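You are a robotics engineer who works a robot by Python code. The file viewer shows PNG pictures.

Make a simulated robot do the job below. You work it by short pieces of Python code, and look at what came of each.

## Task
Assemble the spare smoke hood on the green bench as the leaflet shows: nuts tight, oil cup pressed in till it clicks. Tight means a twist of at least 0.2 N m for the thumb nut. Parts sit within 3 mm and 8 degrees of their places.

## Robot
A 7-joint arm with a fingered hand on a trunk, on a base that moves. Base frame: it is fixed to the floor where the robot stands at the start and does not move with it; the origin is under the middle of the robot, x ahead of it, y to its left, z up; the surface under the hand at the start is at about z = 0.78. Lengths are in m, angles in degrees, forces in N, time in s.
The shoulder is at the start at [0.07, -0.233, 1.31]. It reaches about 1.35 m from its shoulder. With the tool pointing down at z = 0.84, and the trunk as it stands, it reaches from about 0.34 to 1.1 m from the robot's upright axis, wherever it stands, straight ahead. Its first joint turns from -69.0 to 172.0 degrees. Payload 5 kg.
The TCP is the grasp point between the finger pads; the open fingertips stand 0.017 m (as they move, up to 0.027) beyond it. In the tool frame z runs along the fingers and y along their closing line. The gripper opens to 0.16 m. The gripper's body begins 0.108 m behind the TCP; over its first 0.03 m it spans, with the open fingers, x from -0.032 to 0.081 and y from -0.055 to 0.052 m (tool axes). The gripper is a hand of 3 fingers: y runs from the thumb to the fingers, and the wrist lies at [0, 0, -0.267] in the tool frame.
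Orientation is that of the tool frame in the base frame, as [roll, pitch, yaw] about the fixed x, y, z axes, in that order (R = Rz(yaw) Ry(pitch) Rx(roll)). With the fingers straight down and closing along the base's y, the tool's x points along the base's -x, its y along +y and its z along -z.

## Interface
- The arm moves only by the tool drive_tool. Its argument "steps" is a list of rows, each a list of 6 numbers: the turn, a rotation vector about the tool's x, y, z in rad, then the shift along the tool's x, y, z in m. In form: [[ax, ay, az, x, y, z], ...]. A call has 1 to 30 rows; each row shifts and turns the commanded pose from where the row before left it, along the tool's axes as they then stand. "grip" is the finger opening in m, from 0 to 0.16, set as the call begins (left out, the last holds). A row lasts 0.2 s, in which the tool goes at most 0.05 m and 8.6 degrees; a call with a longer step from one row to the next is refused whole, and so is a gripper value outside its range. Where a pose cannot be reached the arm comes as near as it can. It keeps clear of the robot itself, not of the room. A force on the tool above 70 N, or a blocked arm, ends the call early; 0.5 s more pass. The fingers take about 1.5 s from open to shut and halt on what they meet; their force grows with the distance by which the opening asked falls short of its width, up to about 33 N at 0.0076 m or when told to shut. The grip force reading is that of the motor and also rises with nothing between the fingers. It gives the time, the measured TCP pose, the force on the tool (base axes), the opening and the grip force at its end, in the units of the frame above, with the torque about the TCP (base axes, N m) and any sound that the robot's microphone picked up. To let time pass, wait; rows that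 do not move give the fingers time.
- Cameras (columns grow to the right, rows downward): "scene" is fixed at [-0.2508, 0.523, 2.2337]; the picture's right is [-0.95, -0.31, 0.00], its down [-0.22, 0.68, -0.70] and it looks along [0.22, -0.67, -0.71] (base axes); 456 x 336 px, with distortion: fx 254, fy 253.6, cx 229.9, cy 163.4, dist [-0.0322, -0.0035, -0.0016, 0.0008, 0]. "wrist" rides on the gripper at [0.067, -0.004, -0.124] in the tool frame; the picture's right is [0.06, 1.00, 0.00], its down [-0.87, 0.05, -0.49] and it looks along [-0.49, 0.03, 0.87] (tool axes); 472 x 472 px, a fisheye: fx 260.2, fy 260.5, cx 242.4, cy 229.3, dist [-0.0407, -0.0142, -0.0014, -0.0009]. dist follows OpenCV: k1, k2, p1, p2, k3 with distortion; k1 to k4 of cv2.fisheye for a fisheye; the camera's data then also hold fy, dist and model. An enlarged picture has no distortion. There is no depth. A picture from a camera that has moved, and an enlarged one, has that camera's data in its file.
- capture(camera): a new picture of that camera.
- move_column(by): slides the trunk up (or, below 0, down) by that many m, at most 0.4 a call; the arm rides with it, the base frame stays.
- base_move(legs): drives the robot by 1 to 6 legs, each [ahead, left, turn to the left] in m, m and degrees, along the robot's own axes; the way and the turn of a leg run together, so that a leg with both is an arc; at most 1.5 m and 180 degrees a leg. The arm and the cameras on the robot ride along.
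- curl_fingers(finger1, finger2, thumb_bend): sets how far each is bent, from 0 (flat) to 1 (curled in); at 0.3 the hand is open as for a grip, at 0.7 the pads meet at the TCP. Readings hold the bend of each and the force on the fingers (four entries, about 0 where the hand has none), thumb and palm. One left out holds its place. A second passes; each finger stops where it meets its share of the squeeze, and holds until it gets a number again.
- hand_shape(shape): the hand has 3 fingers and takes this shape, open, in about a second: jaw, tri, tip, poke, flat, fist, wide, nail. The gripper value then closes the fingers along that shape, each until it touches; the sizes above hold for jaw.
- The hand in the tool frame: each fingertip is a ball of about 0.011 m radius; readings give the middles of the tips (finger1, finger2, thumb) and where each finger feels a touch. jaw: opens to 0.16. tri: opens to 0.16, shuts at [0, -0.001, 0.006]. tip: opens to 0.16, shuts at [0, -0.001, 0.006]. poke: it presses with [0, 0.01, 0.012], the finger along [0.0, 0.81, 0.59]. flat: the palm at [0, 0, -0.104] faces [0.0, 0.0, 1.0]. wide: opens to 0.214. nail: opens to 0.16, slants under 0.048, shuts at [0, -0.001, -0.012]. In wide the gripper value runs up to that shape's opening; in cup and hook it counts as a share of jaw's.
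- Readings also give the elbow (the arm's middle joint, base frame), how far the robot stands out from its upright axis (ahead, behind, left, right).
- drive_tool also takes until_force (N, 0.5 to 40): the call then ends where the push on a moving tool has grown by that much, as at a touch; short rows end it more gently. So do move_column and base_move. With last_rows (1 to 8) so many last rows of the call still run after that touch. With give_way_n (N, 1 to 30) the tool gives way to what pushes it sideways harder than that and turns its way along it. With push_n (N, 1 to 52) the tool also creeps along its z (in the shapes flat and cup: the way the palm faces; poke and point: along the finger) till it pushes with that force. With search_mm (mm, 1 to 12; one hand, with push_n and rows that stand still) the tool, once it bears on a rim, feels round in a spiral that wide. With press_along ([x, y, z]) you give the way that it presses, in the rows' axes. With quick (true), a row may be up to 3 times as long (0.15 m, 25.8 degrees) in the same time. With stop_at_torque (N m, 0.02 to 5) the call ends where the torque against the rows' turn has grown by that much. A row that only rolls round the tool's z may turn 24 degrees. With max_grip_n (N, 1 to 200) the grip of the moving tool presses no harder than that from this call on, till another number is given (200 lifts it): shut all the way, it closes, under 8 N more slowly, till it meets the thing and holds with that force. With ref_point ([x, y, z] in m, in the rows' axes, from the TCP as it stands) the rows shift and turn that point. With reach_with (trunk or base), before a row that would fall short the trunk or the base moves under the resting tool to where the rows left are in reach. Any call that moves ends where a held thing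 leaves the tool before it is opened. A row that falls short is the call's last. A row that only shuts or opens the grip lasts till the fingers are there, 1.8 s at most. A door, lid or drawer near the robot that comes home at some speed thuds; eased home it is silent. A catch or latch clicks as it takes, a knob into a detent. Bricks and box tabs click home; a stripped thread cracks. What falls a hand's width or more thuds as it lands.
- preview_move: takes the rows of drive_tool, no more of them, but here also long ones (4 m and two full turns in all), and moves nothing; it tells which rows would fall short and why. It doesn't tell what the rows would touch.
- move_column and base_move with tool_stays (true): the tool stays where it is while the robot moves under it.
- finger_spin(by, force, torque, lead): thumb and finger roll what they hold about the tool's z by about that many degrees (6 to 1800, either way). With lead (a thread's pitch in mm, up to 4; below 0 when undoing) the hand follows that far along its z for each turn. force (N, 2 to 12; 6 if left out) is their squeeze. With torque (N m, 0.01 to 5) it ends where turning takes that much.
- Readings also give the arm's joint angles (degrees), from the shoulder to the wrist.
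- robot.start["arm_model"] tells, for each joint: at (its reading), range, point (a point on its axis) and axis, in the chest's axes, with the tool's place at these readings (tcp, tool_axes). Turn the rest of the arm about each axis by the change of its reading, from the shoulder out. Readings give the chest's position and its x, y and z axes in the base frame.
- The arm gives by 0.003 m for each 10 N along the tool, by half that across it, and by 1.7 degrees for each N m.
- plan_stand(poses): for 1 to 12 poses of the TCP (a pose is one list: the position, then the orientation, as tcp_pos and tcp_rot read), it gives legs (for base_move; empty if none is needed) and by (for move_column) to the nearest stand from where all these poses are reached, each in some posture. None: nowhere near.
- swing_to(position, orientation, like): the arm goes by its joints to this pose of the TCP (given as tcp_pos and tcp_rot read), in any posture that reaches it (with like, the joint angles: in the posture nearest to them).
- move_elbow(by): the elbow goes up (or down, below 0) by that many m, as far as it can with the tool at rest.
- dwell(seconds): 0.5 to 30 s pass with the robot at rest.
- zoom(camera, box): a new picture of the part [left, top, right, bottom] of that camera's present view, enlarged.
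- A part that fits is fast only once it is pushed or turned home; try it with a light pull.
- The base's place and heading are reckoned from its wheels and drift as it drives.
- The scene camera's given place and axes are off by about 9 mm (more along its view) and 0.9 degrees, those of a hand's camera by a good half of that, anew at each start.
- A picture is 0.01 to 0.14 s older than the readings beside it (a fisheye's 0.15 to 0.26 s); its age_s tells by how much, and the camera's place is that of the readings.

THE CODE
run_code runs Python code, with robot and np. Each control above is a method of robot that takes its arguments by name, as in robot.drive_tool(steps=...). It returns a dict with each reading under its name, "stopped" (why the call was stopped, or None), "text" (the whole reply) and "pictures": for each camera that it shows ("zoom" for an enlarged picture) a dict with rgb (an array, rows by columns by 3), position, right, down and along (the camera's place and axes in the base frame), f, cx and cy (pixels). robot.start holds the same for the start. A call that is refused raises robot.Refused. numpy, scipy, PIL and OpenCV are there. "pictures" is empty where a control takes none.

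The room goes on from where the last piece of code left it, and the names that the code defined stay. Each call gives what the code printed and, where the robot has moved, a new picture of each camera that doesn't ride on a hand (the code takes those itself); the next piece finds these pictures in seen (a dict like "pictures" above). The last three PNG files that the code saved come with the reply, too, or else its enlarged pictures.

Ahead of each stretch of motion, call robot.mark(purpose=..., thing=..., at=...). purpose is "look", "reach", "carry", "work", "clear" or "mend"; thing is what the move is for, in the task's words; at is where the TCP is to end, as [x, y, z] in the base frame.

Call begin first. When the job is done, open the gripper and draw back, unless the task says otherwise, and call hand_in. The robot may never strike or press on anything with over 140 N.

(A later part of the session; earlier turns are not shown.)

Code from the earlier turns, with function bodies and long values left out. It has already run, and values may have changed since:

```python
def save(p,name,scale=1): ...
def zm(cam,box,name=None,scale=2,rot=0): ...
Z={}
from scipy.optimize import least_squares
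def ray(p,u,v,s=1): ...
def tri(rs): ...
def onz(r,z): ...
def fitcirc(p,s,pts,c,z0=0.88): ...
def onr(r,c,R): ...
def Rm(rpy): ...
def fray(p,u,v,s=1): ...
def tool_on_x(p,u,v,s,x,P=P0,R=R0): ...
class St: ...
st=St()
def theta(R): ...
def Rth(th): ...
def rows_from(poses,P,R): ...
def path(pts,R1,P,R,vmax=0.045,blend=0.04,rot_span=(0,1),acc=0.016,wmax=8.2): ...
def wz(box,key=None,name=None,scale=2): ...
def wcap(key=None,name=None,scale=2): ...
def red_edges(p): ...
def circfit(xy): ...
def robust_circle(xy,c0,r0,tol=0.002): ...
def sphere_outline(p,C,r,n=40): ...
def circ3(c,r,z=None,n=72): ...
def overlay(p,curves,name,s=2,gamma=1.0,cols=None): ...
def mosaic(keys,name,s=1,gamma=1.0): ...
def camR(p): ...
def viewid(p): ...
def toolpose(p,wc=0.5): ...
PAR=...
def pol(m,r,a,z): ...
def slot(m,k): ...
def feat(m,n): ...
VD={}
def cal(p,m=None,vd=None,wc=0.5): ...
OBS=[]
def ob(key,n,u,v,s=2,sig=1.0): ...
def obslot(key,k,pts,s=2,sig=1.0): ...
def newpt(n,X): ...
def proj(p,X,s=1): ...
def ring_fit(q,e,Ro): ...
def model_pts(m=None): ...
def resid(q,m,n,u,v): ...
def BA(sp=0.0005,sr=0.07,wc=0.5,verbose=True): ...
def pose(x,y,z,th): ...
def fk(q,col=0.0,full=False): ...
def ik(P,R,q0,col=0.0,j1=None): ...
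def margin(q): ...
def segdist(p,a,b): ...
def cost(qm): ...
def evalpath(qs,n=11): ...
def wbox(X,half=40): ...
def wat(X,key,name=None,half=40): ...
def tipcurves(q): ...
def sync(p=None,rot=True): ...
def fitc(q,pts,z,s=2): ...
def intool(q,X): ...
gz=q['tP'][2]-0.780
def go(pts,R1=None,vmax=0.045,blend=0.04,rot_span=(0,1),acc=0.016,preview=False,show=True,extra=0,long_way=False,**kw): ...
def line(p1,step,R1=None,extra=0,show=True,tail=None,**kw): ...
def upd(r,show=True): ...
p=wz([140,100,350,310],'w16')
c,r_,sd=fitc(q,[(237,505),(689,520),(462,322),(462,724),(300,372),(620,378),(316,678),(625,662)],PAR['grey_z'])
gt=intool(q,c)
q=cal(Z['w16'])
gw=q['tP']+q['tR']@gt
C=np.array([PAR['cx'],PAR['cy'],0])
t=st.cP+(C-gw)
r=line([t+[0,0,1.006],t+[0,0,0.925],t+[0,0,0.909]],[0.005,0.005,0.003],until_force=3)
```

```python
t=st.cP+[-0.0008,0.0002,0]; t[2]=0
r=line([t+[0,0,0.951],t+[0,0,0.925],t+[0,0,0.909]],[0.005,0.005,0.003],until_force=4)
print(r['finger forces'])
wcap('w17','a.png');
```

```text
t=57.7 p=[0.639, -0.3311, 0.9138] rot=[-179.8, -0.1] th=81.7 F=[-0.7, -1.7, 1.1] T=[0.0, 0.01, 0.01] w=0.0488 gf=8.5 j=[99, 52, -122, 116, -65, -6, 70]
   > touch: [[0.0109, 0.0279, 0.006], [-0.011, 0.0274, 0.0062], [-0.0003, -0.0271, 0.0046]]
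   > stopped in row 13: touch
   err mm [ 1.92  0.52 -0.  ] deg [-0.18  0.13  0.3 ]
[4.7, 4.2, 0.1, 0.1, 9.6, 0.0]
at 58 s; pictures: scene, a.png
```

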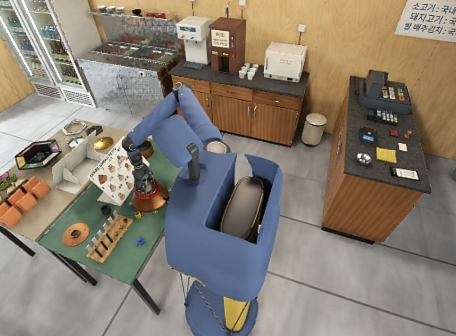

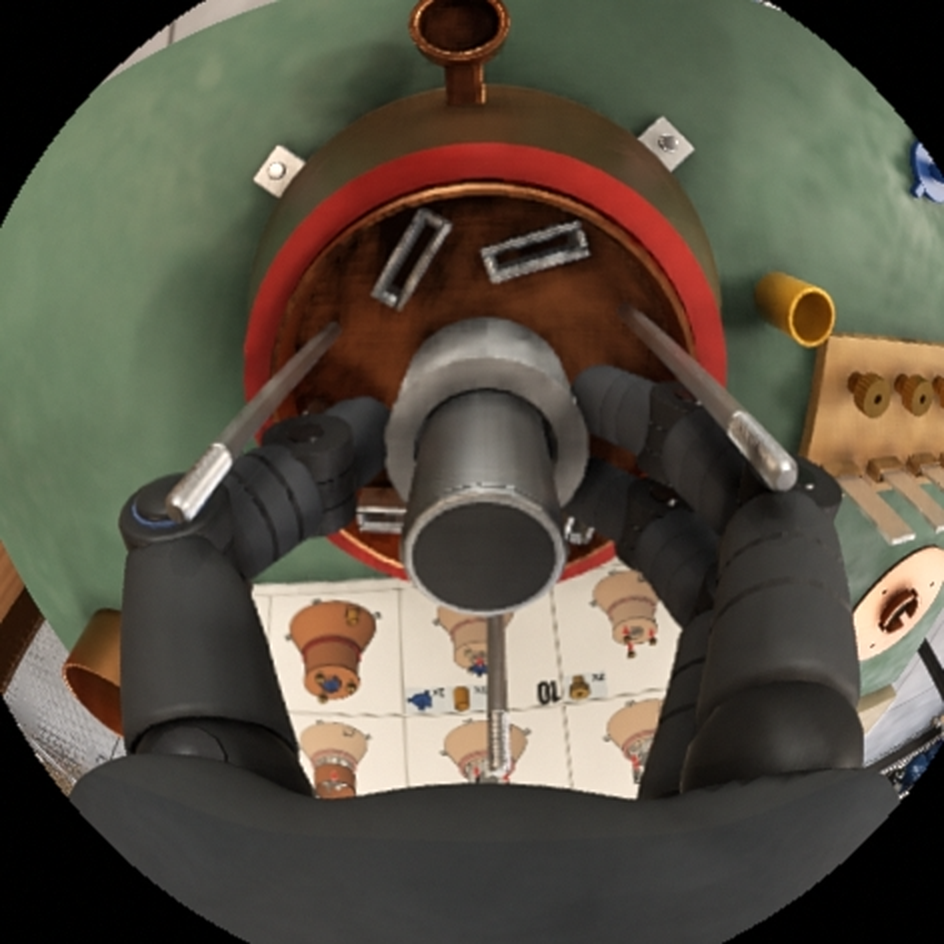

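```python
q=cal(Z['w11']); print('leaflet corner',onz(fray(q,496,531,2),0.782),'foot',onz(fray(q,584,645,2),0.782))
K=onz(ray(cal(Z['w11_black']),214,241),0.8224); print(K)
robot.mark(purpose='clear',thing='grey filter',at=[0.638,-0.331,1.02])
upd(robot.drive_tool(steps=[[0]*6],grip=0.075))
robot.mark(purpose='reach',thing='black filter',at=[K[0],K[1],0.865])
P=st.cP.copy()
go([[P[0],P[1],1.04],[0.76,-0.13,1.02],[K[0],K[1],0.95],[K[0],K[1],0.865]],15,blend=[0.03,0.06,0.04],rot_span=(0.22,0.8),grip=0.08,extra=2)
wcap('w18','a.png')
p=wz([150,110,340,300],'w18_k'); q=cal(p)
overlay(q,[circ3(K,0.0289),circ3(K,0.0195)]+tipcurves(q),'b.png',gamma=0.6)
```

```text
leaflet corner [ 0.7918 -0.1928  0.782 ] foot [ 0.9841 -0.1831  0.782 ]
[ 0.8572 -0.1255  0.8224]
t=59.1 p=[0.6382, -0.3315, 0.9141] rot=[-179.8, 0.0] th=81.7 F=[-0.2, -0.5, -0.5] T=[-0.01, 0.01, 0.04] w=0.0744 gf=0.0 j=[99, 52, -122, 116, -65, -6, 70]
   > mean force: [-0.64, -0.88, 0.52]
t=63.4 p=[0.8582, -0.1233, 0.8654] rot=[179.9, 0.1] th=15.3 F=[-0.1, 0.2, 0.4] T=[-0.06, 0.01, 0.01] w=0.0791 gf=0.1 j=[90, 22, -115, 80, -65, 4, 133]
   > mean force: [0.21, -0.27, 0.0]
   err mm [0.99 2.18 0.4 ] deg [-0.07 -0.12  0.3 ]
at 63 s; pictures: scene, a.png, b.png
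```

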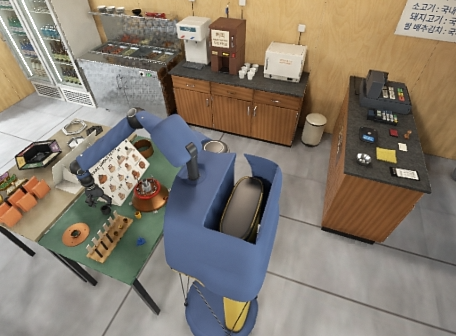

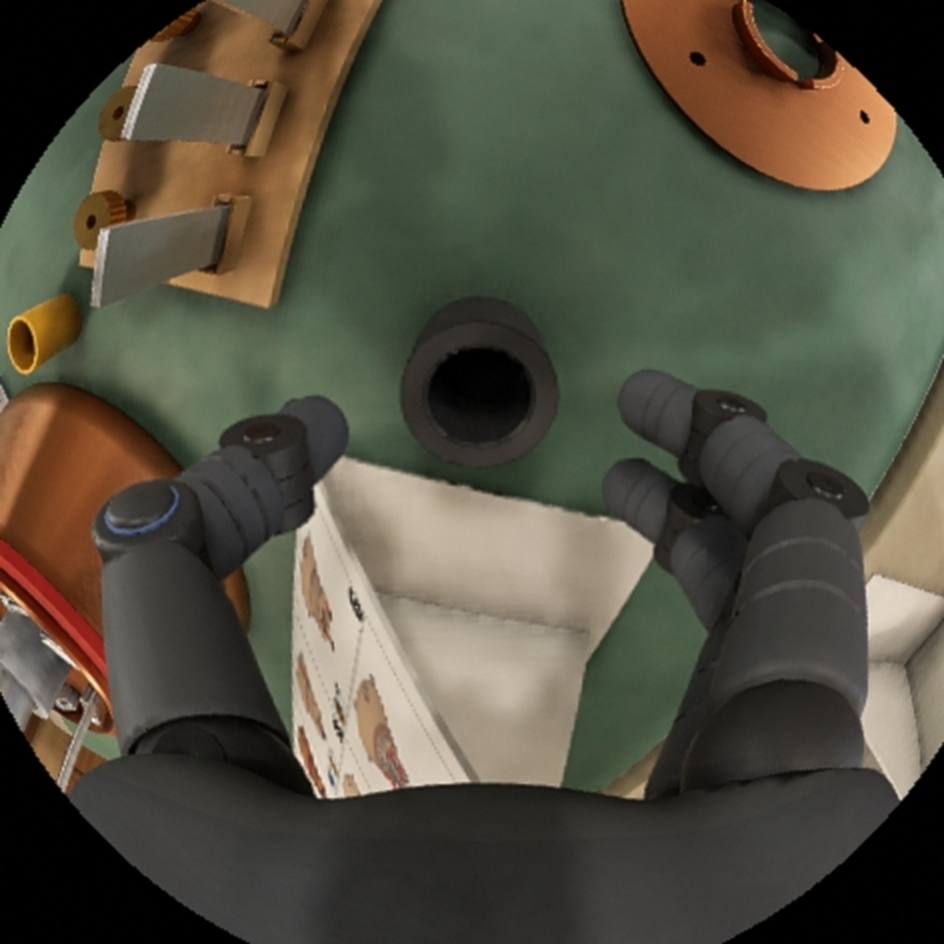

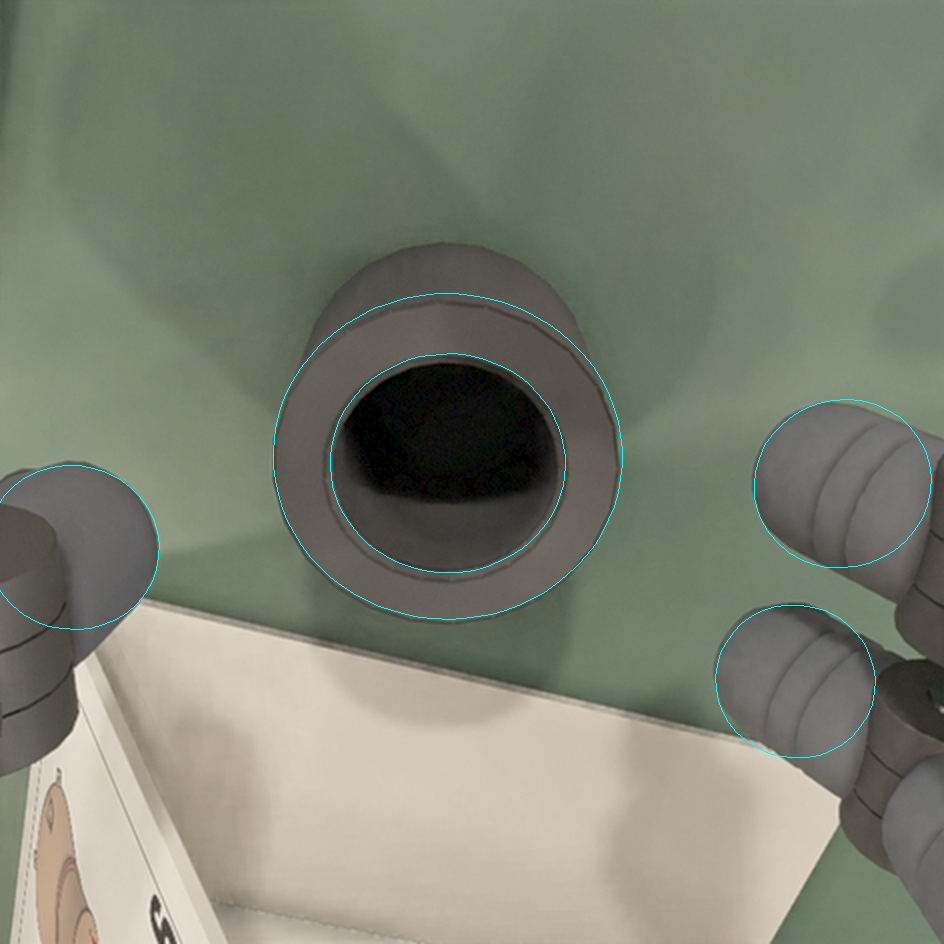

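```python
wz([35,80,135,165],'w18_v1'); wz([50,15,150,95],'w18_v2'); wz([300,0,455,105],'w18_lid')
def here():
    return cal(wcap())
def aim(q,target):
    "commanded position that should bring the true TCP to target, given settled view q"
    return np.array(target)+(st.cP-q['tP'])
q=cal(Z['w18_k']); c,r_,sd=fitc(q,[(273,460),(618,462),(446,301),(446,623),(325,345),(570,348),(330,580),(565,578)],0.8224); print(c,r_,sd,q['tP'])
t=aim(q,c*[1,1,0]); t[2]=0
robot.mark(purpose='reach',thing='black filter',at=[c[0],c[1],0.82])
go([t+[0,0,0.845],t+[0,0,0.8205]],grip=0.07)
r=upd(robot.drive_tool(steps=[[0]*6],grip=0.03,max_grip_n=9))
p=wz([150,120,340,310],'w19'); q=cal(p)
overlay(q,[circ3(c,0.0289),circ3(c,0.0195)],'a.png',gamma=0.6)
```

```text
[ 0.8572 -0.1264  0.8224] 0.028703850683756332 0.00011366743649826636 [ 0.858  -0.1239  0.8657]
t=64.5 p=[0.8572, -0.1241, 0.8233] rot=[180.0, 0.1] th=15.3 F=[0.5, 0.4, -0.1] T=[0.03, 0.04, 0.03] w=0.0673 gf=0.1 j=[86, 22, -116, 77, -63, 2, 131]
   err mm [0.78 3.85 2.8 ] deg [-0.1  -0.03  0.3 ]
t=65.6 p=[0.8574, -0.124, 0.8229] rot=[179.9, 0.0] th=15.3 F=[0.5, -0.5, 0.5] T=[0.0, 0.02, 0.02] w=0.0494 gf=9.2 j=[86, 22, -116, 77, -63, 2, 131]
   > mean force: [0.13, -0.03, 0.22]
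   > touch: [[0.0109, 0.0285, 0.0057], [-0.0115, 0.0276, 0.006], [0.0009, -0.0262, 0.0049]]
at 66 s; pictures: scene, a.png
```

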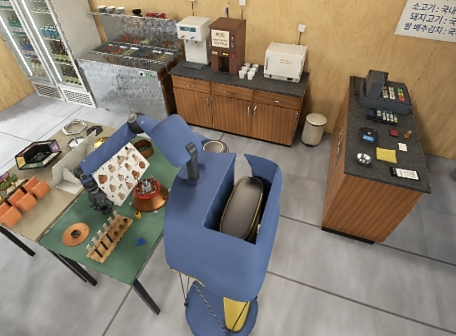

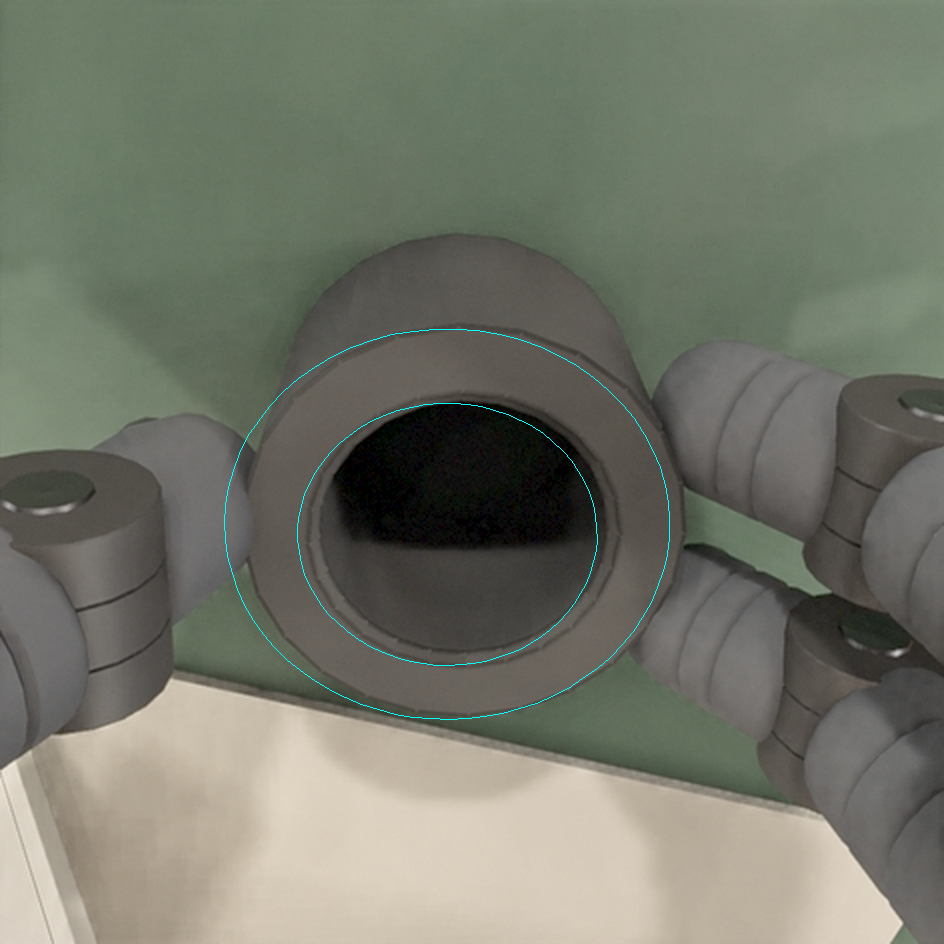

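```python
c,r_,sd=fitc(q,[(247,515),(684,525),(460,324),(460,714),(310,372),(615,378),(325,672),(620,655)],0.8224); kt=intool(q,c); kz=q['tP'][2]-0.780; print(c,r_,sd,kt,kz)
t=C-Rth(36.4)@kt; t[2]=0; P=st.cP.copy()
robot.mark(purpose='carry',thing='black filter',at=[t[0],t[1],0.958])
go([[P[0],P[1],0.97],[0.745,-0.15,1.045],t+[0,0,1.055],t+[0,0,1.014]],36.2,blend=[0.05,0.07,0.03],rot_span=(0.25,0.85),extra=2)
p=wz([140,100,350,310],'w20'); q=cal(p); gw=q['tP']+q['tR']@kt; print(gw,C)
overlay(q,model_pts()+[circ3(gw,0.0289),circ3(gw,0.0195,q['tP'][2]-kz),circ3(C,0.0175,PAR['zt'])],'a.png',gamma=0.7)
```

```text
[ 0.8588 -0.1249  0.8224] 0.028661290592109437 0.0003281465897301491 [-0.0006  0.0009  0.0003] 0.04271538265483321
t=69.8 p=[0.6367, -0.3311, 1.0138] rot=[180.0, 0.0] th=36.1 F=[-0.1, 0.0, 0.1] T=[0.01, 0.0, 0.0] w=0.0485 gf=9.0 j=[108, 53, -122, 120, -70, 1, 118]
   > mean force: [-0.05, -0.02, -0.46]
   > touch: [[0.0102, 0.0276, 0.0056], [-0.0121, 0.0281, 0.0061], [0.0012, -0.0257, 0.0048]]
   err mm [-0.3   0.24 -0.2 ] deg [ 0.  -0.  -0.1]
[ 0.6381 -0.3312  1.0132] [ 0.638  -0.3313  0.    ]
at 70 s; pictures: scene, a.png
```

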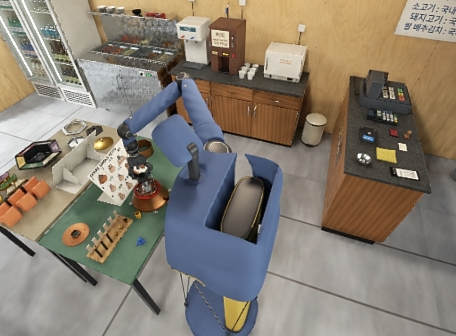

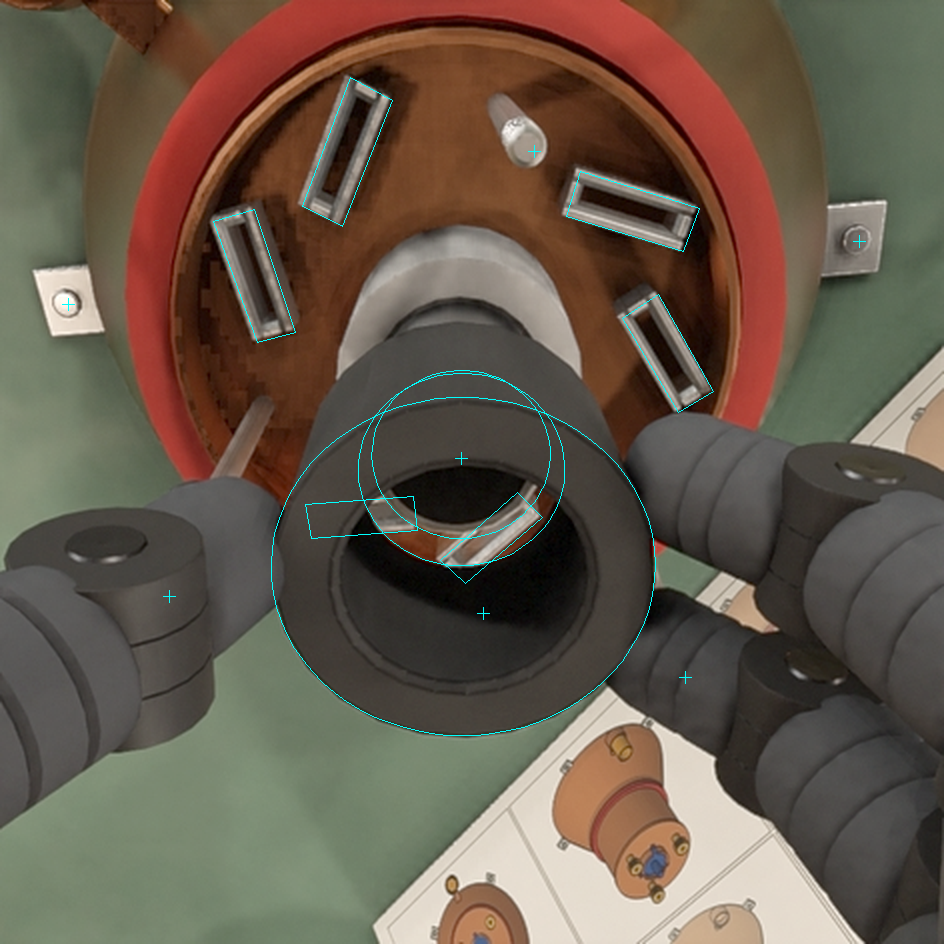

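```python
def relocal(items,sp=0.002,sr=0.1,add=True):
    "items: (key,name,u,v) at 2x; solves this view's pose only"
    n0=len(OBS)
    for it in items:
        if it[1][0]=='S': obslot(it[0],int(it[1][1]),it[2])
        else: ob(it[0],it[1],it[2],it[3])
    new=OBS[n0:]; v=viewid(Z[new[0][0]])
    def f(x):
        qs={k:cal(Z[k],PAR,{v:x}) for k in {o[0] for o in new}}
        return np.concatenate([resid(qs[k],PAR,n,u,w_)/sg for k,n,u,w_,sg in new]+[x/np.array([sp,sp,sp/2,sr,sr,sr*2])])
    s=least_squares(f,np.zeros(6),x_scale=[1e-3]*3+[0.1]*3,loss='soft_l1',f_scale=1.5); VD[v]=s.x
    if not add: del OBS[n0:]
    print('view shift mm',np.round(s.x[:3]*1000,2),'deg',np.round(s.x[3:],2),'rms px',round(s.fun[:-6].std(),2))
    return cal(Z[new[0][0]])
q=relocal([('w20',('rod',1),529,148),('w20',('bolt','A'),66,302),('w20',('bolt','C'),857,239),('w20','S2',[(349,75),(390,98),(340,224),(299,204)]),('w20','S0',[(617,313),(655,290),(711,390),(677,410)])])
gw=q['tP']+q['tR']@kt; print(gw-C)
t=st.cP+(C-gw); t[2]=0
r=line([t+[0,0,1.008],t+[0,0,0.968],t+[0,0,0.953]],[0.005,0.005,0.003],until_force=4)
wcap('w21','a.png');
```

```text
view shift mm [0.83 0.05 0.45] deg [-0.02 -0.03 -0.02] rms px 0.51
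[0.0009 0.0001 1.0137]
t=73.4 p=[0.6368, -0.3313, 0.9611] rot=[-179.9, 0.0] th=36.1 F=[-0.2, -0.2, -0.3] T=[0.02, 0.01, -0.02] w=0.0482 gf=8.9 j=[104, 52, -123, 118, -66, -3, 117]
   > touch: [[0.0098, 0.0282, 0.0065], [-0.0117, 0.0272, 0.0064], [0.0013, -0.026, 0.0055]]
   > stopped in row 15: touch
   err mm [ 0.67  0.13 -0.  ] deg [-0.06  0.08 -0.1 ]
at 73 s; pictures: scene, a.png
```

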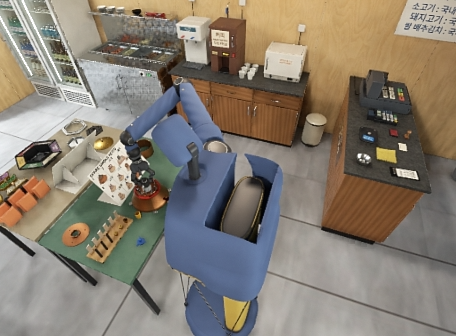

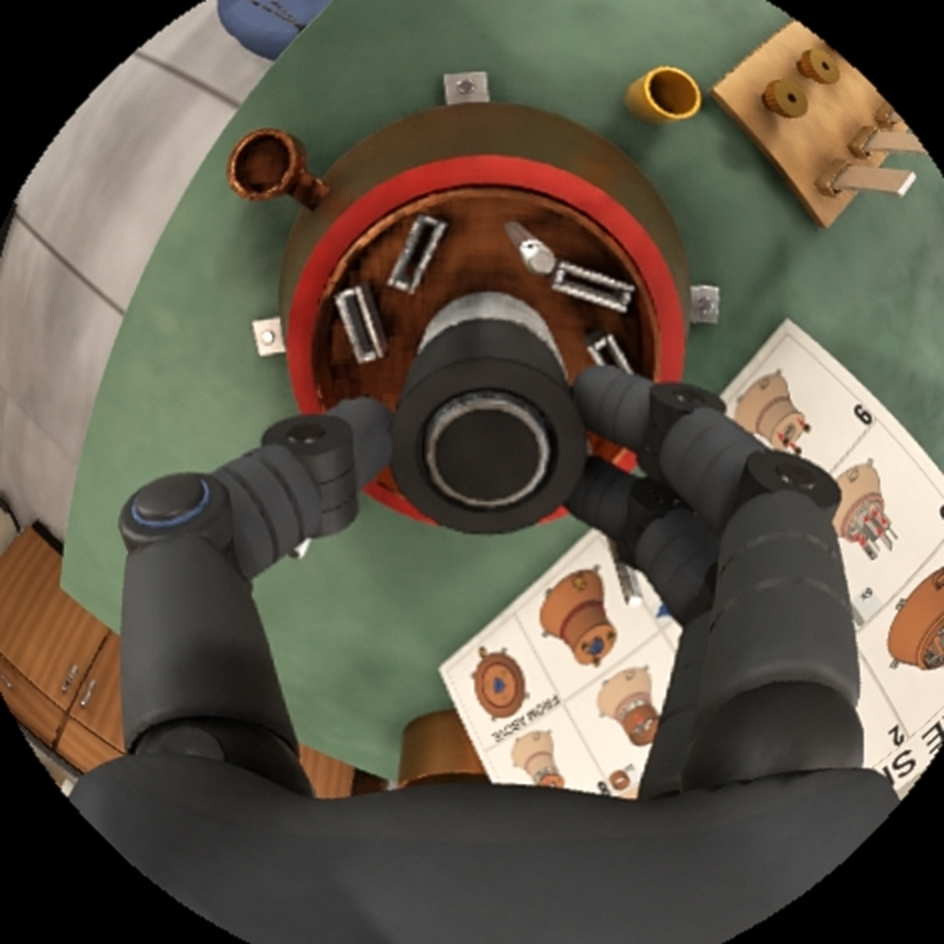

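```python
save(Z['w18_v1'],'a.png',2); mosaic(['w12_v1','w12_v2','w18_v2','w11_r3'],'b.png',1)
```

```text
at 73 s; pictures: a.png, b.png
```

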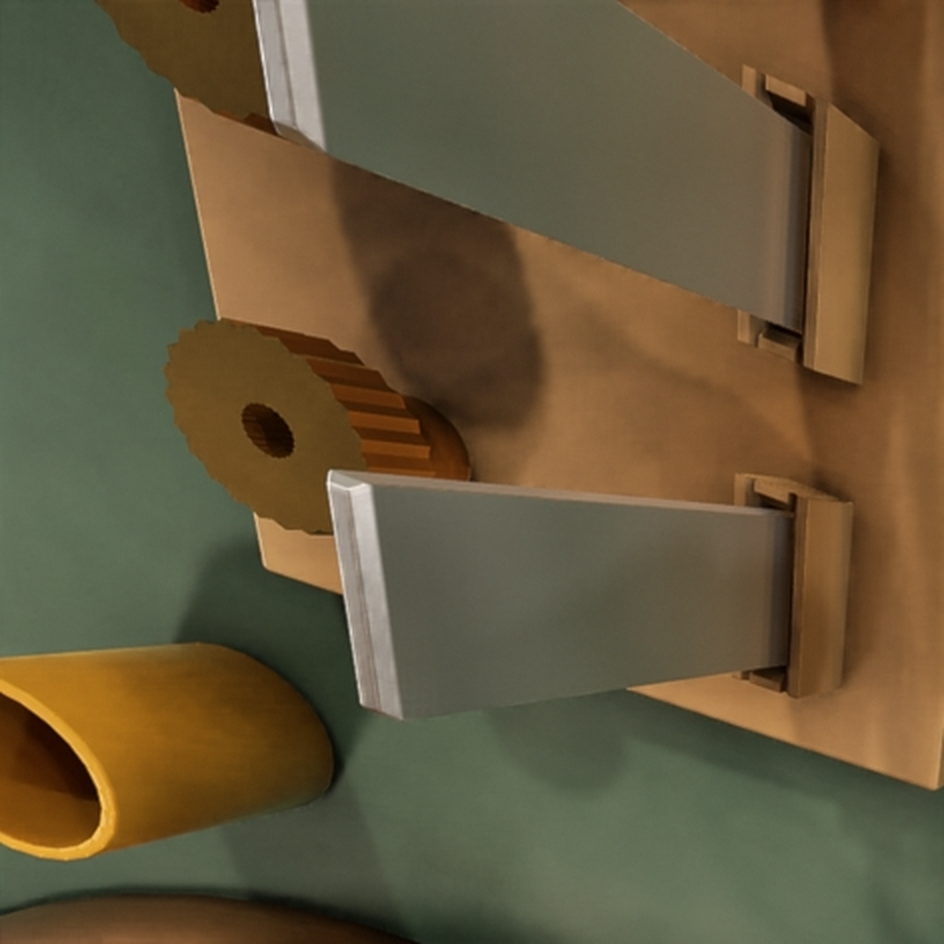

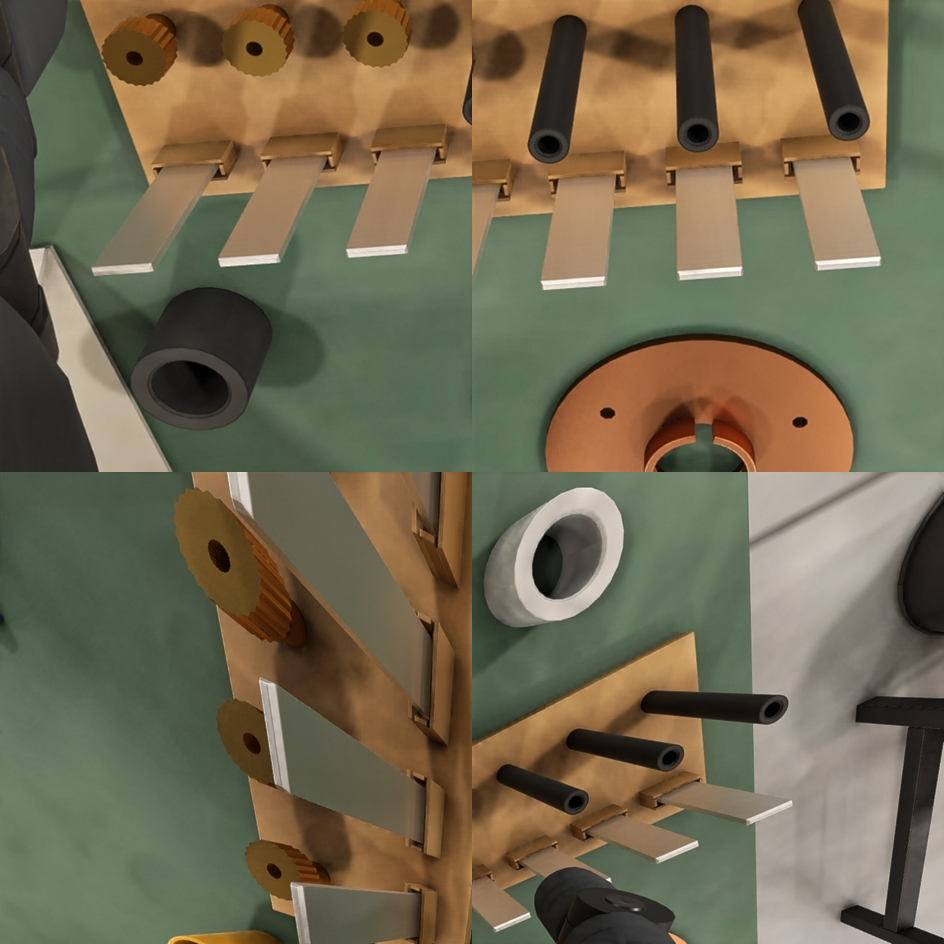

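```python
ob('w18_v1',('pt','nut1'),267,430); ob('w18_v2',('pt','nut2'),251,270,1,1.5); ob('w18_v2',('pt','nut3'),219,83,1); ob('w13_v',('pt','nut3'),123,185)
for i,(a,b,c) in enumerate([((76,145),(282,428),(105,329)),((226,133),(546,413),(199,285)),((376,122),(818,398),(301,237))]):
    newpt(f'tube{i+1}',[0.6755,0.055+0.05*i,0.88]); ob('w12_v2',('pt',f'tube{i+1}'),*a,1); ob('w13_v',('pt',f'tube{i+1}'),*b); ob('w11_r3',('pt',f'tube{i+1}'),*c,1)
BA(verbose=False); print({k:round(v,4) for k,v in PAR.items()})
V={1:[[('w18_v1',369,706,2),('w12_v1',94,273,1),('w11_r1',230,464,1)],[('w18_v1',337,478,2),('w12_v1',151,269,1),('w11_r1',302,434,1)]],
2:[[('w18_v2',279,315,1),('w12_v1',221,264,1),('w11_r1',386,399,1)],[('w18_v2',264,208,1),('w12_v1',279,261,1),('w11_r1',459,368,1)]]}
for k,v in V.items():
    e=[tri([ray(cal(Z[a]),u,w_,s) for a,u,w_,s in ee]) for ee in v]; print(k,e,(e[0][0]+e[1][0])/2)
for k,key,a,b,s in [(1,'w12_v1',(94,273),(151,269),1),(2,'w12_v1',(221,264),(279,261),1),(3,'w12_v1',(348,255),(406,251),1),(4,'w12_v2',(72,287),(134,282),1),(5,'w12_v2',(208,277),(269,273),1),(6,'w12_v2',(346,267),(407,263),1),(3,'w13_v',(66,595),(162,591),2),(4,'w13_v',(284,583),(385,579),2),(5,'w13_v',(510,571),(612,567),2),(6,'w13_v',(739,558),(843,554),2)]:
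    A,B=[onz(ray(cal(Z[key]),*uv,s),0.878) for uv in(a,b)]; print(k,key,(A+B)/2,np.linalg.norm(A-B),np.degrees(np.arctan2(*(B-A)[1::-1])))
q=cal(Z['w18_v1']); print('rack slot corners',[onz(ray(q,*uv,2),0.790) for uv in[(853,502),(842,686)]],[onz(ray(q,*uv,2),0.802) for uv in[(811,490),(800,697),(735,475),(735,679)]])
```

```text
{'ex': 0.0035, 'ey': 0.001, 'ez': -0.0035, 'rx': -0.2441, 'ry': -0.0397, 'rz': 0.1182, 'cx': 0.6376, 'cy': -0.3309, 'phi': -1.0971, 'Rb': 0.14, 'zb': 0.7862, 'Rr': 0.058, 'zr': 0.9834, 'rs': 0.0549, 'beta': -55.111, 'a0': 40.0719, 'a1': 80.0664, 'sl': 0.0154, 'sw': 0.0053, 'zs': 0.8885, 'Rh': 0.1526, 'zh': 0.8305, 'zt': 0.9624, 'cup_x': 0.6243, 'cup_y': -0.1609, 'cup_z': 0.8215, 'nut1_x': 0.6737, 'nut1_y': -0.0949, 'nut1_z': 0.8184, 'Rti': 0.0149, 'grey_x': 0.5659, 'grey_y': 0.1051, 'grey_z': 0.8224, 'cap_x': 0.5122, 'cap_y': -0.0096, 'cap_z': 0.8131, 'nut2_x': 0.6743, 'nut2_y': -0.045, 'nut2_z': 0.8184, 'nut3_x': 0.6748, 'nut3_y': 0.0049, 'nut3_z': 0.8183, 'tube1_x': 0.6747, 'tube1_y': 0.0552, 'tube1_z': 0.8815, 'tube2_x': 0.6751, 'tube2_y': 0.1049, 'tube2_z': 0.8815, 'tube3_x': 0.6757, 'tube3_y': 0.1545, 'tube3_z': 0.8815}
1 [(array([ 0.7346, -0.1066,  0.879 ]), [0.0003, 0.0005, 0.0006]), (array([ 0.7349, -0.0837,  0.8791]), [0.0003, 0.0001, 0.0002])] [ 0.7347 -0.0951  0.879 ]
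2 [(array([ 0.7354, -0.0567,  0.8789]), [0.0004, 0.0005, 0.0001]), (array([ 0.7359, -0.034 ,  0.8789]), [0.0004, 0.0006, 0.0002])] [ 0.7356 -0.0454  0.8789]
1 w12_v1 [ 0.7357 -0.0956  0.878 ] 0.022602940680803724 89.33708297246112
2 w12_v1 [ 0.7365 -0.0453  0.878 ] 0.02266793357478702 88.01406327952232
3 w12_v1 [0.7368 0.0044 0.878 ] 0.02257815982666433 89.25001538078115
4 w12_v2 [0.737  0.0549 0.878 ] 0.0227798015995363 90.08645864508547
5 w12_v2 [0.7376 0.1044 0.878 ] 0.02216238820924439 89.00196306893758
6 w12_v2 [0.738  0.1543 0.878 ] 0.021963939798591604 88.99985874116996
3 w13_v [0.7383 0.004  0.878 ] 0.021717737020681752 88.26438920480122
4 w13_v [0.7386 0.0538 0.878 ] 0.0225271781045084 88.02800356500866
5 w13_v [0.739  0.1041 0.878 ] 0.022453678080900763 87.97728344047557
6 w13_v [0.7391 0.1544 0.878 ] 0.022581586188916564 87.88365452124825
rack slot corners [array([ 0.7435, -0.0798,  0.79  ]), array([ 0.7435, -0.1118,  0.79  ])] [array([ 0.7422, -0.0789,  0.802 ]), array([ 0.7418, -0.1129,  0.802 ]), array([ 0.7302, -0.0808,  0.802 ]), array([ 0.7305, -0.1135,  0.802 ])]
at 73 s; pictures: none, as the robot has not moved
```

```python
VANE=[np.array([0.7350+0.00055*k,-0.0951+0.0499*k,0.879]) for k in range(6)]
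robot.mark(purpose='clear',thing='black filter',at=[0.638,-0.331,1.02])
upd(robot.drive_tool(steps=[[0]*6],grip=0.072))
v=VANE[0]; P=st.cP.copy()
robot.mark(purpose='reach',thing='vane 1',at=[v[0],v[1],0.925])
go([[P[0],P[1],1.03],[v[0]-0.02,v[1]-0.02,1.02],[v[0],v[1],0.925]],179.4,blend=[0.025,0.07],rot_span=(0.12,0.97))
r=upd(robot.hand_shape(shape='tip')); print(r['fingertips'],r['bend'])
wcap('w22','a.png'); zm('scene',[85,175,155,235],'b.png',2);
```

```text
t=74.5 p=[0.637, -0.331, 0.9613] rot=[180.0, 0.0] th=36.0 F=[0.4, -0.9, 0.1] T=[0.0, -0.02, 0.02] w=0.0712 gf=0.0 j=[104, 52, -123, 118, -67, -3, 117]
   > mean force: [-0.04, 0.08, -0.22]
t=80.4 p=[0.7336, -0.0955, 0.9217] rot=[-179.9, -0.3] th=179.2 F=[0.5, 0.3, 0.3] T=[0.02, 0.01, -0.04] w=0.0716 gf=0.2 j=[103, 22, -128, 103, -55, 5, -11]
   err mm [-1.4 -0.4 -3.3] deg [-0.3 -0.1 -0.2]
t=81.3 p=[0.7336, -0.0955, 0.9217] rot=[-179.9, -0.3] th=179.2 F=[0.6, -1.0, -1.2] T=[-0.01, 0.01, 0.02] w=0.1592 gf=0.1 j=[103, 22, -128, 103, -55, 5, -11]
[[0.0151, 0.0884, 0.0076], [-0.0147, 0.0888, 0.0072], [0.0, -0.0908, 0.0058]] [0.31, 0.31, 0.32]
at 81 s; pictures: scene, a.png, b.png
```

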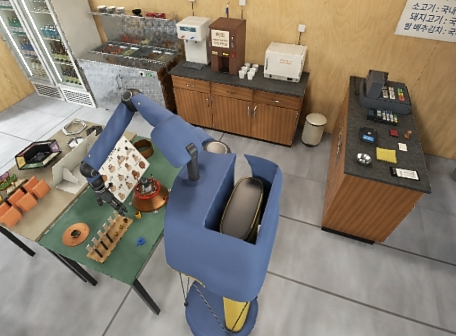

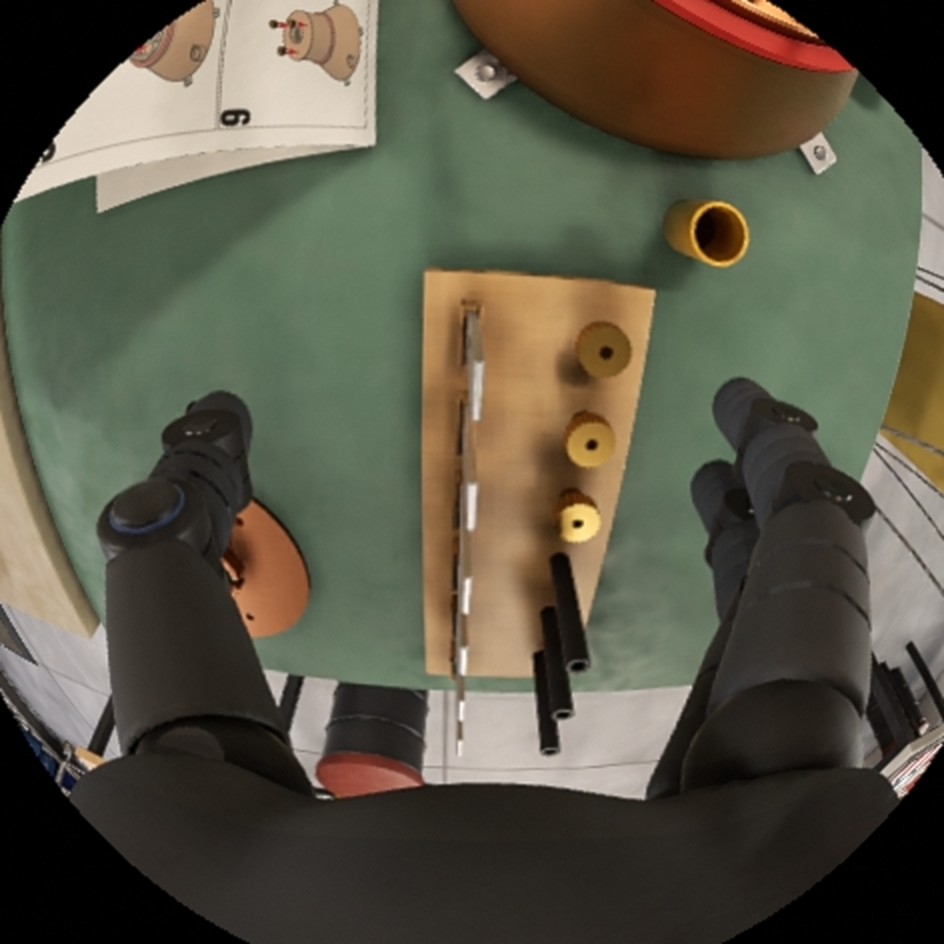

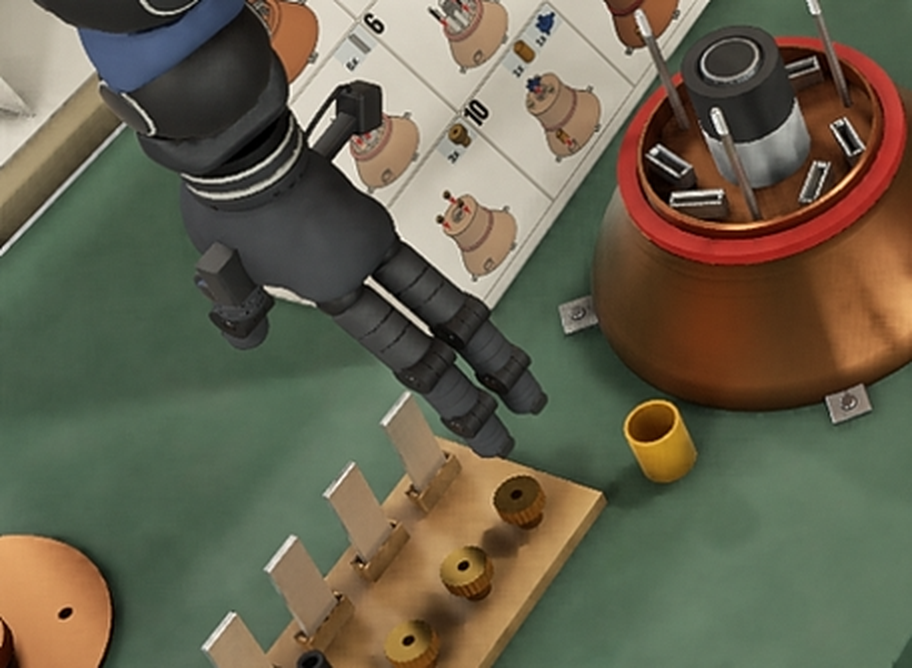

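```python
wz([265,150,345,275],'w22_n'); wz([205,0,285,80],'w22_C'); wz([370,40,450,120],'w22_B'); wz([240,300,320,385],'w22_t'); wz([195,140,275,220],'w22_v','b.png'); wz([315,75,395,155],'w22_cup')
mosaic(['w22_n','w22_C','w22_B','w22_t'],'a.png',1)
```

```text
at 81 s; pictures: b.png, a.png
```

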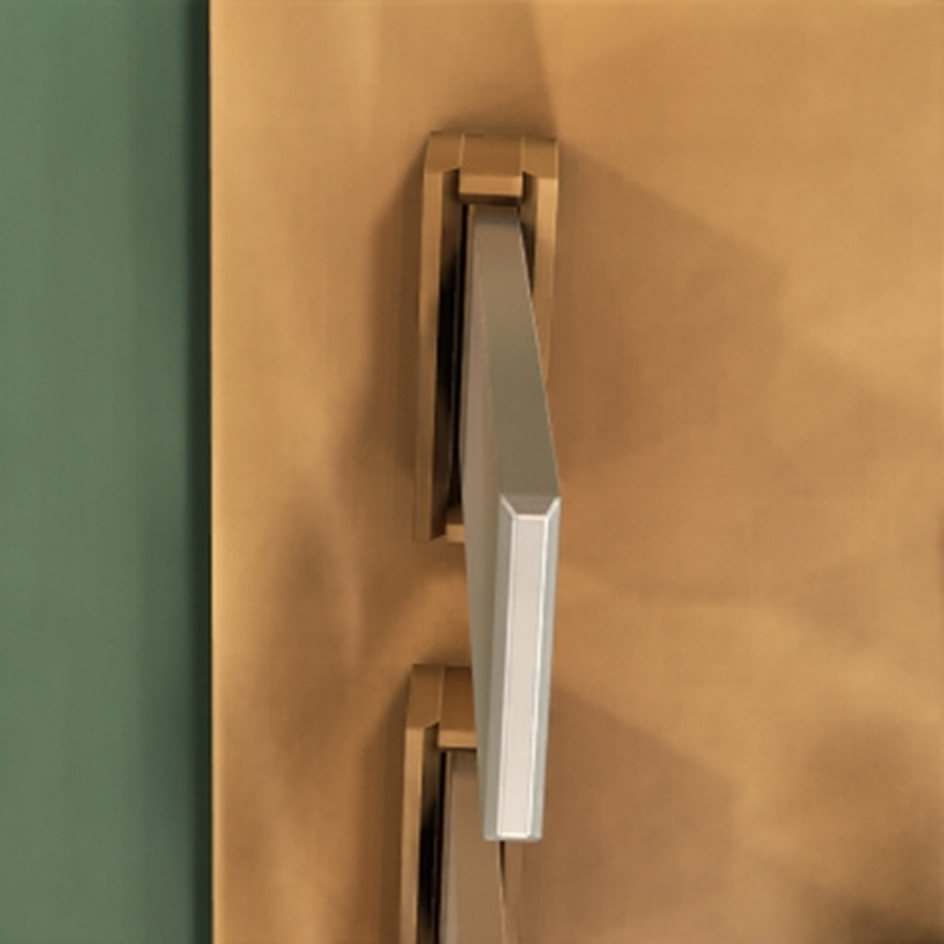

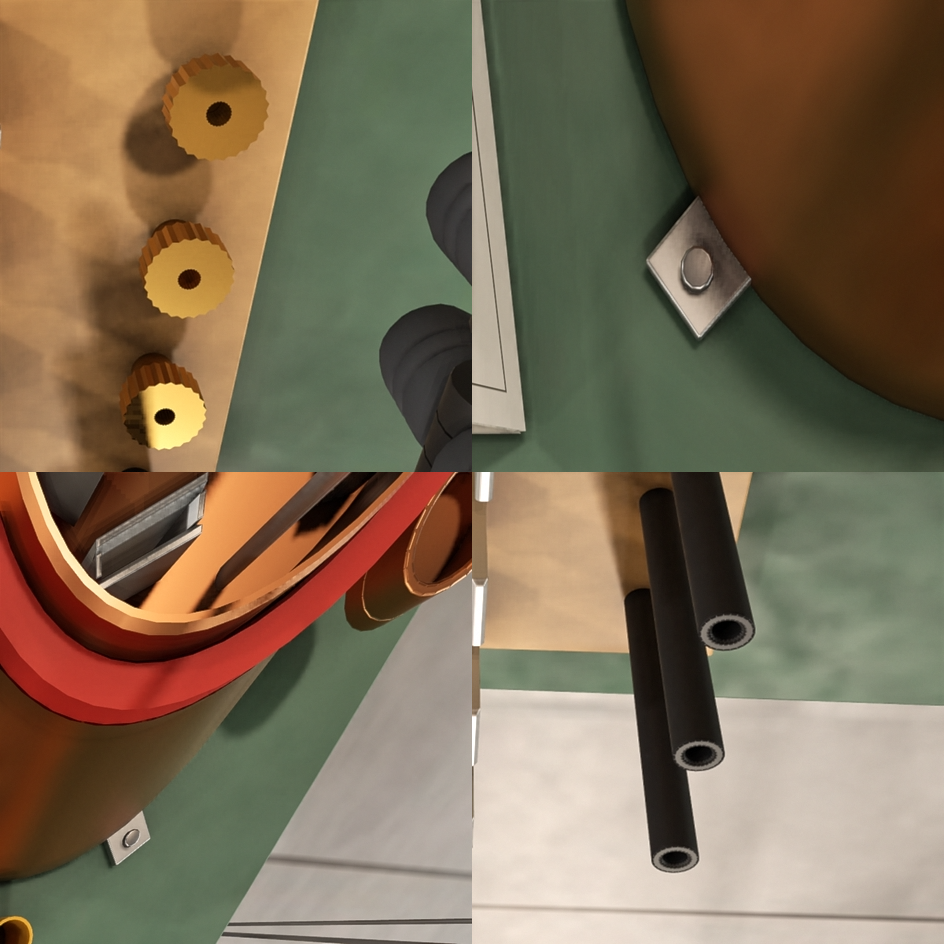

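```python
for n,uv in (('nut1',(218,113)),('nut2',(189,279)),('nut3',(164,416))): ob('w22_n',('pt',n),*uv,1)
ob('w22_C',('bolt','C'),225,268,1); ob('w22_B',('bolt','B'),132,366,1)
for n,uv in (('tube1',(255,160)),('tube2',(227,283)),('tube3',(203,387))): ob('w22_t',('pt',n),*uv,1)
BA(verbose=False); print({k:round(v,4) for k,v in PAR.items()}); print(VD[viewid(Z['w22'])])
q=cal(Z['w22_v']); A,B=[onz(ray(q,*uv,2),0.879) for uv in((530,516),(513,835))]; print((A+B)/2,np.linalg.norm(A-B),np.degrees(np.arctan2(*(B-A)[1::-1])))
A2,B2=[onz(ray(q,*uv,2),0.877) for uv in((499,496),(560,497))]; print('thick',np.linalg.norm(A2-B2),(A2+B2)/2)
A2,B2=[onz(ray(q,*uv,2),0.802) for uv in((470,208),(519,208))]; print('low',np.linalg.norm(A2-B2),(A2+B2)/2)
v=(A+B)/2; print(q['tP'],st.cP)
t=aim(q,v); t[2]=0
go([t+[0,0,0.905]],179.4,grip=0.022,extra=3); print(st.r['fingertips'],st.r['bend'])
p=wcap('w23','a.png'); zm('scene',[95,190,135,225],'b.png',2);
```

```text
{'ex': 0.0032, 'ey': 0.001, 'ez': -0.0035, 'rx': -0.24, 'ry': -0.0497, 'rz': 0.1346, 'cx': 0.6379, 'cy': -0.3311, 'phi': -1.1053, 'Rb': 0.1399, 'zb': 0.7863, 'Rr': 0.058, 'zr': 0.9833, 'rs': 0.0549, 'beta': -55.1128, 'a0': 40.0636, 'a1': 80.0581, 'sl': 0.0154, 'sw': 0.0053, 'zs': 0.8885, 'Rh': 0.1526, 'zh': 0.8305, 'zt': 0.9624, 'cup_x': 0.6247, 'cup_y': -0.1612, 'cup_z': 0.8215, 'nut1_x': 0.6741, 'nut1_y': -0.0952, 'nut1_z': 0.8183, 'Rti': 0.0149, 'grey_x': 0.5664, 'grey_y': 0.105, 'grey_z': 0.8221, 'cap_x': 0.5126, 'cap_y': -0.0098, 'cap_z': 0.813, 'nut2_x': 0.6747, 'nut2_y': -0.0453, 'nut2_z': 0.8183, 'nut3_x': 0.6752, 'nut3_y': 0.0047, 'nut3_z': 0.8181, 'tube1_x': 0.6753, 'tube1_y': 0.0549, 'tube1_z': 0.8811, 'tube2_x': 0.6758, 'tube2_y': 0.1047, 'tube2_z': 0.8811, 'tube3_x': 0.6764, 'tube3_y': 0.1545, 'tube3_z': 0.8812}
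[-0.      0.0002  0.0007  0.0121  0.0021  0.0139]
[ 0.735  -0.0957  0.879 ] 0.021867764403931383 89.43139680278202
thick 0.0038270263027009514 [ 0.735  -0.1072  0.877 ]
low 0.004183212596311822 [ 0.7384 -0.1077  0.802 ]
[ 0.7331 -0.0952  0.9219] [ 0.735  -0.0951  0.925 ]
t=82.8 p=[0.737, -0.0961, 0.9022] rot=[179.9, -0.2] th=179.8 F=[-0.2, -0.2, 0.1] T=[0.0, 0.02, 0.0] w=0.083 gf=0.1 j=[100, 23, -126, 101, -57, 3, -13]
   > mean force: [0.05, -0.23, -0.25]
   err mm [ 0.06 -0.51 -2.8 ] deg [-0.2  0.1  0.4]
[[0.0149, 0.0461, 0.0058], [-0.0144, 0.0455, 0.006], [0.0006, -0.0585, 0.0047]] [0.52, 0.53, 0.46]
at 84 s; pictures: scene, a.png, b.png
```

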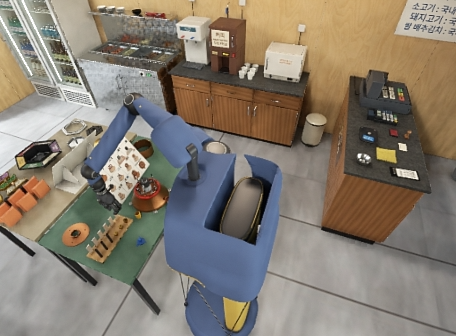

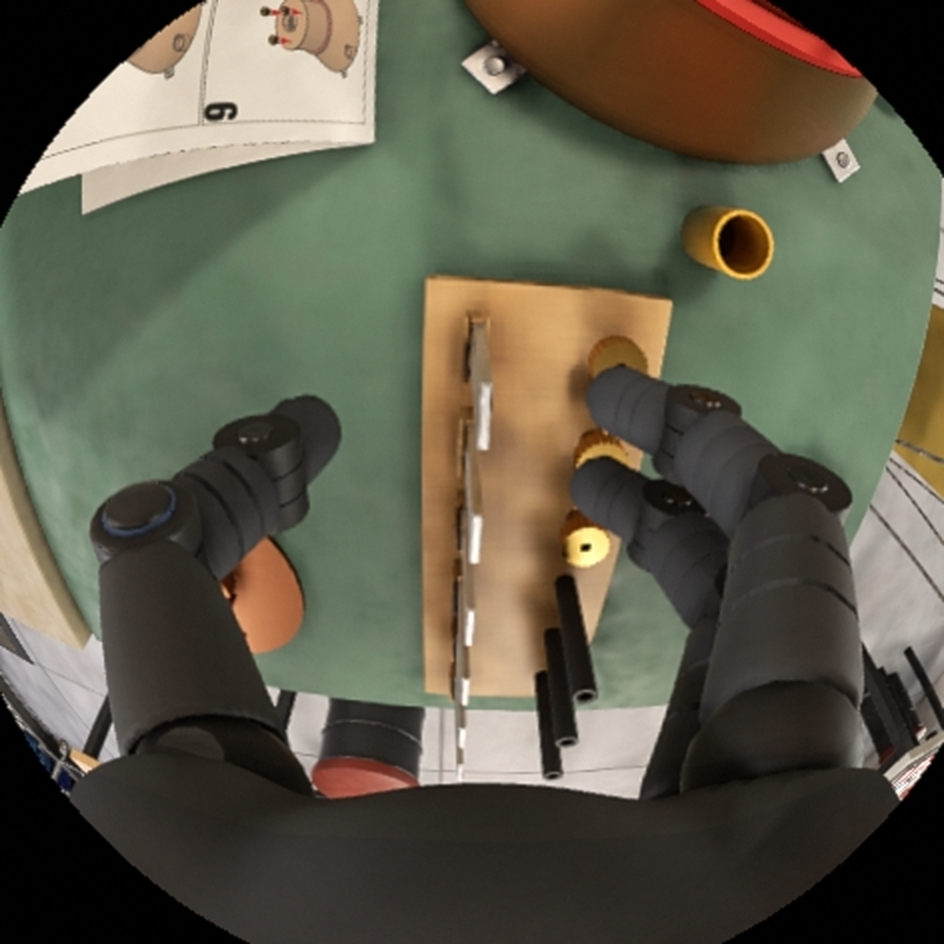

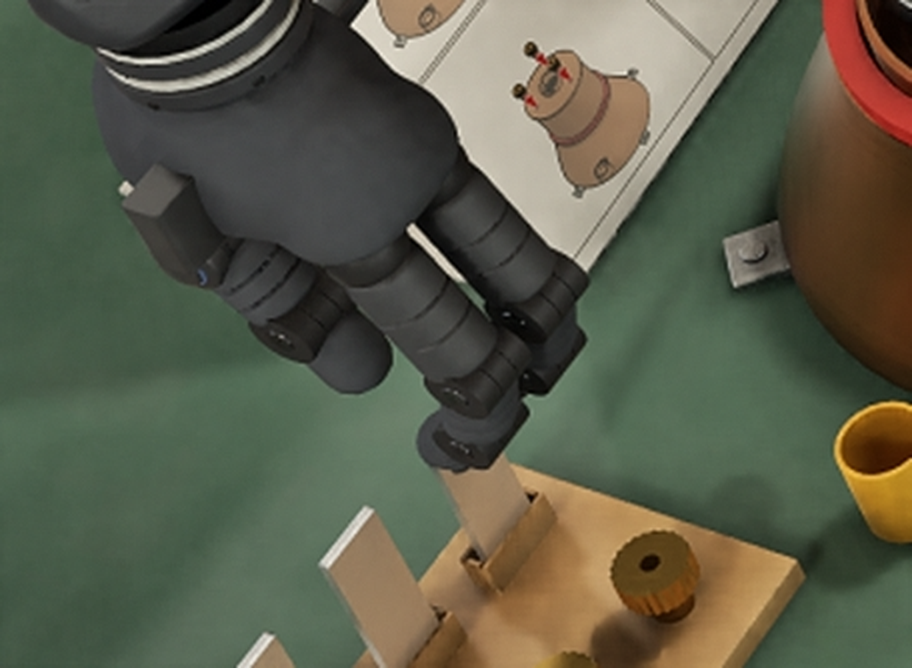

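```python
p=wcap('w24','a.png'); zm('scene',[95,190,135,225],'b.png',2);
```

```text
at 84 s; pictures: a.png, b.png
```

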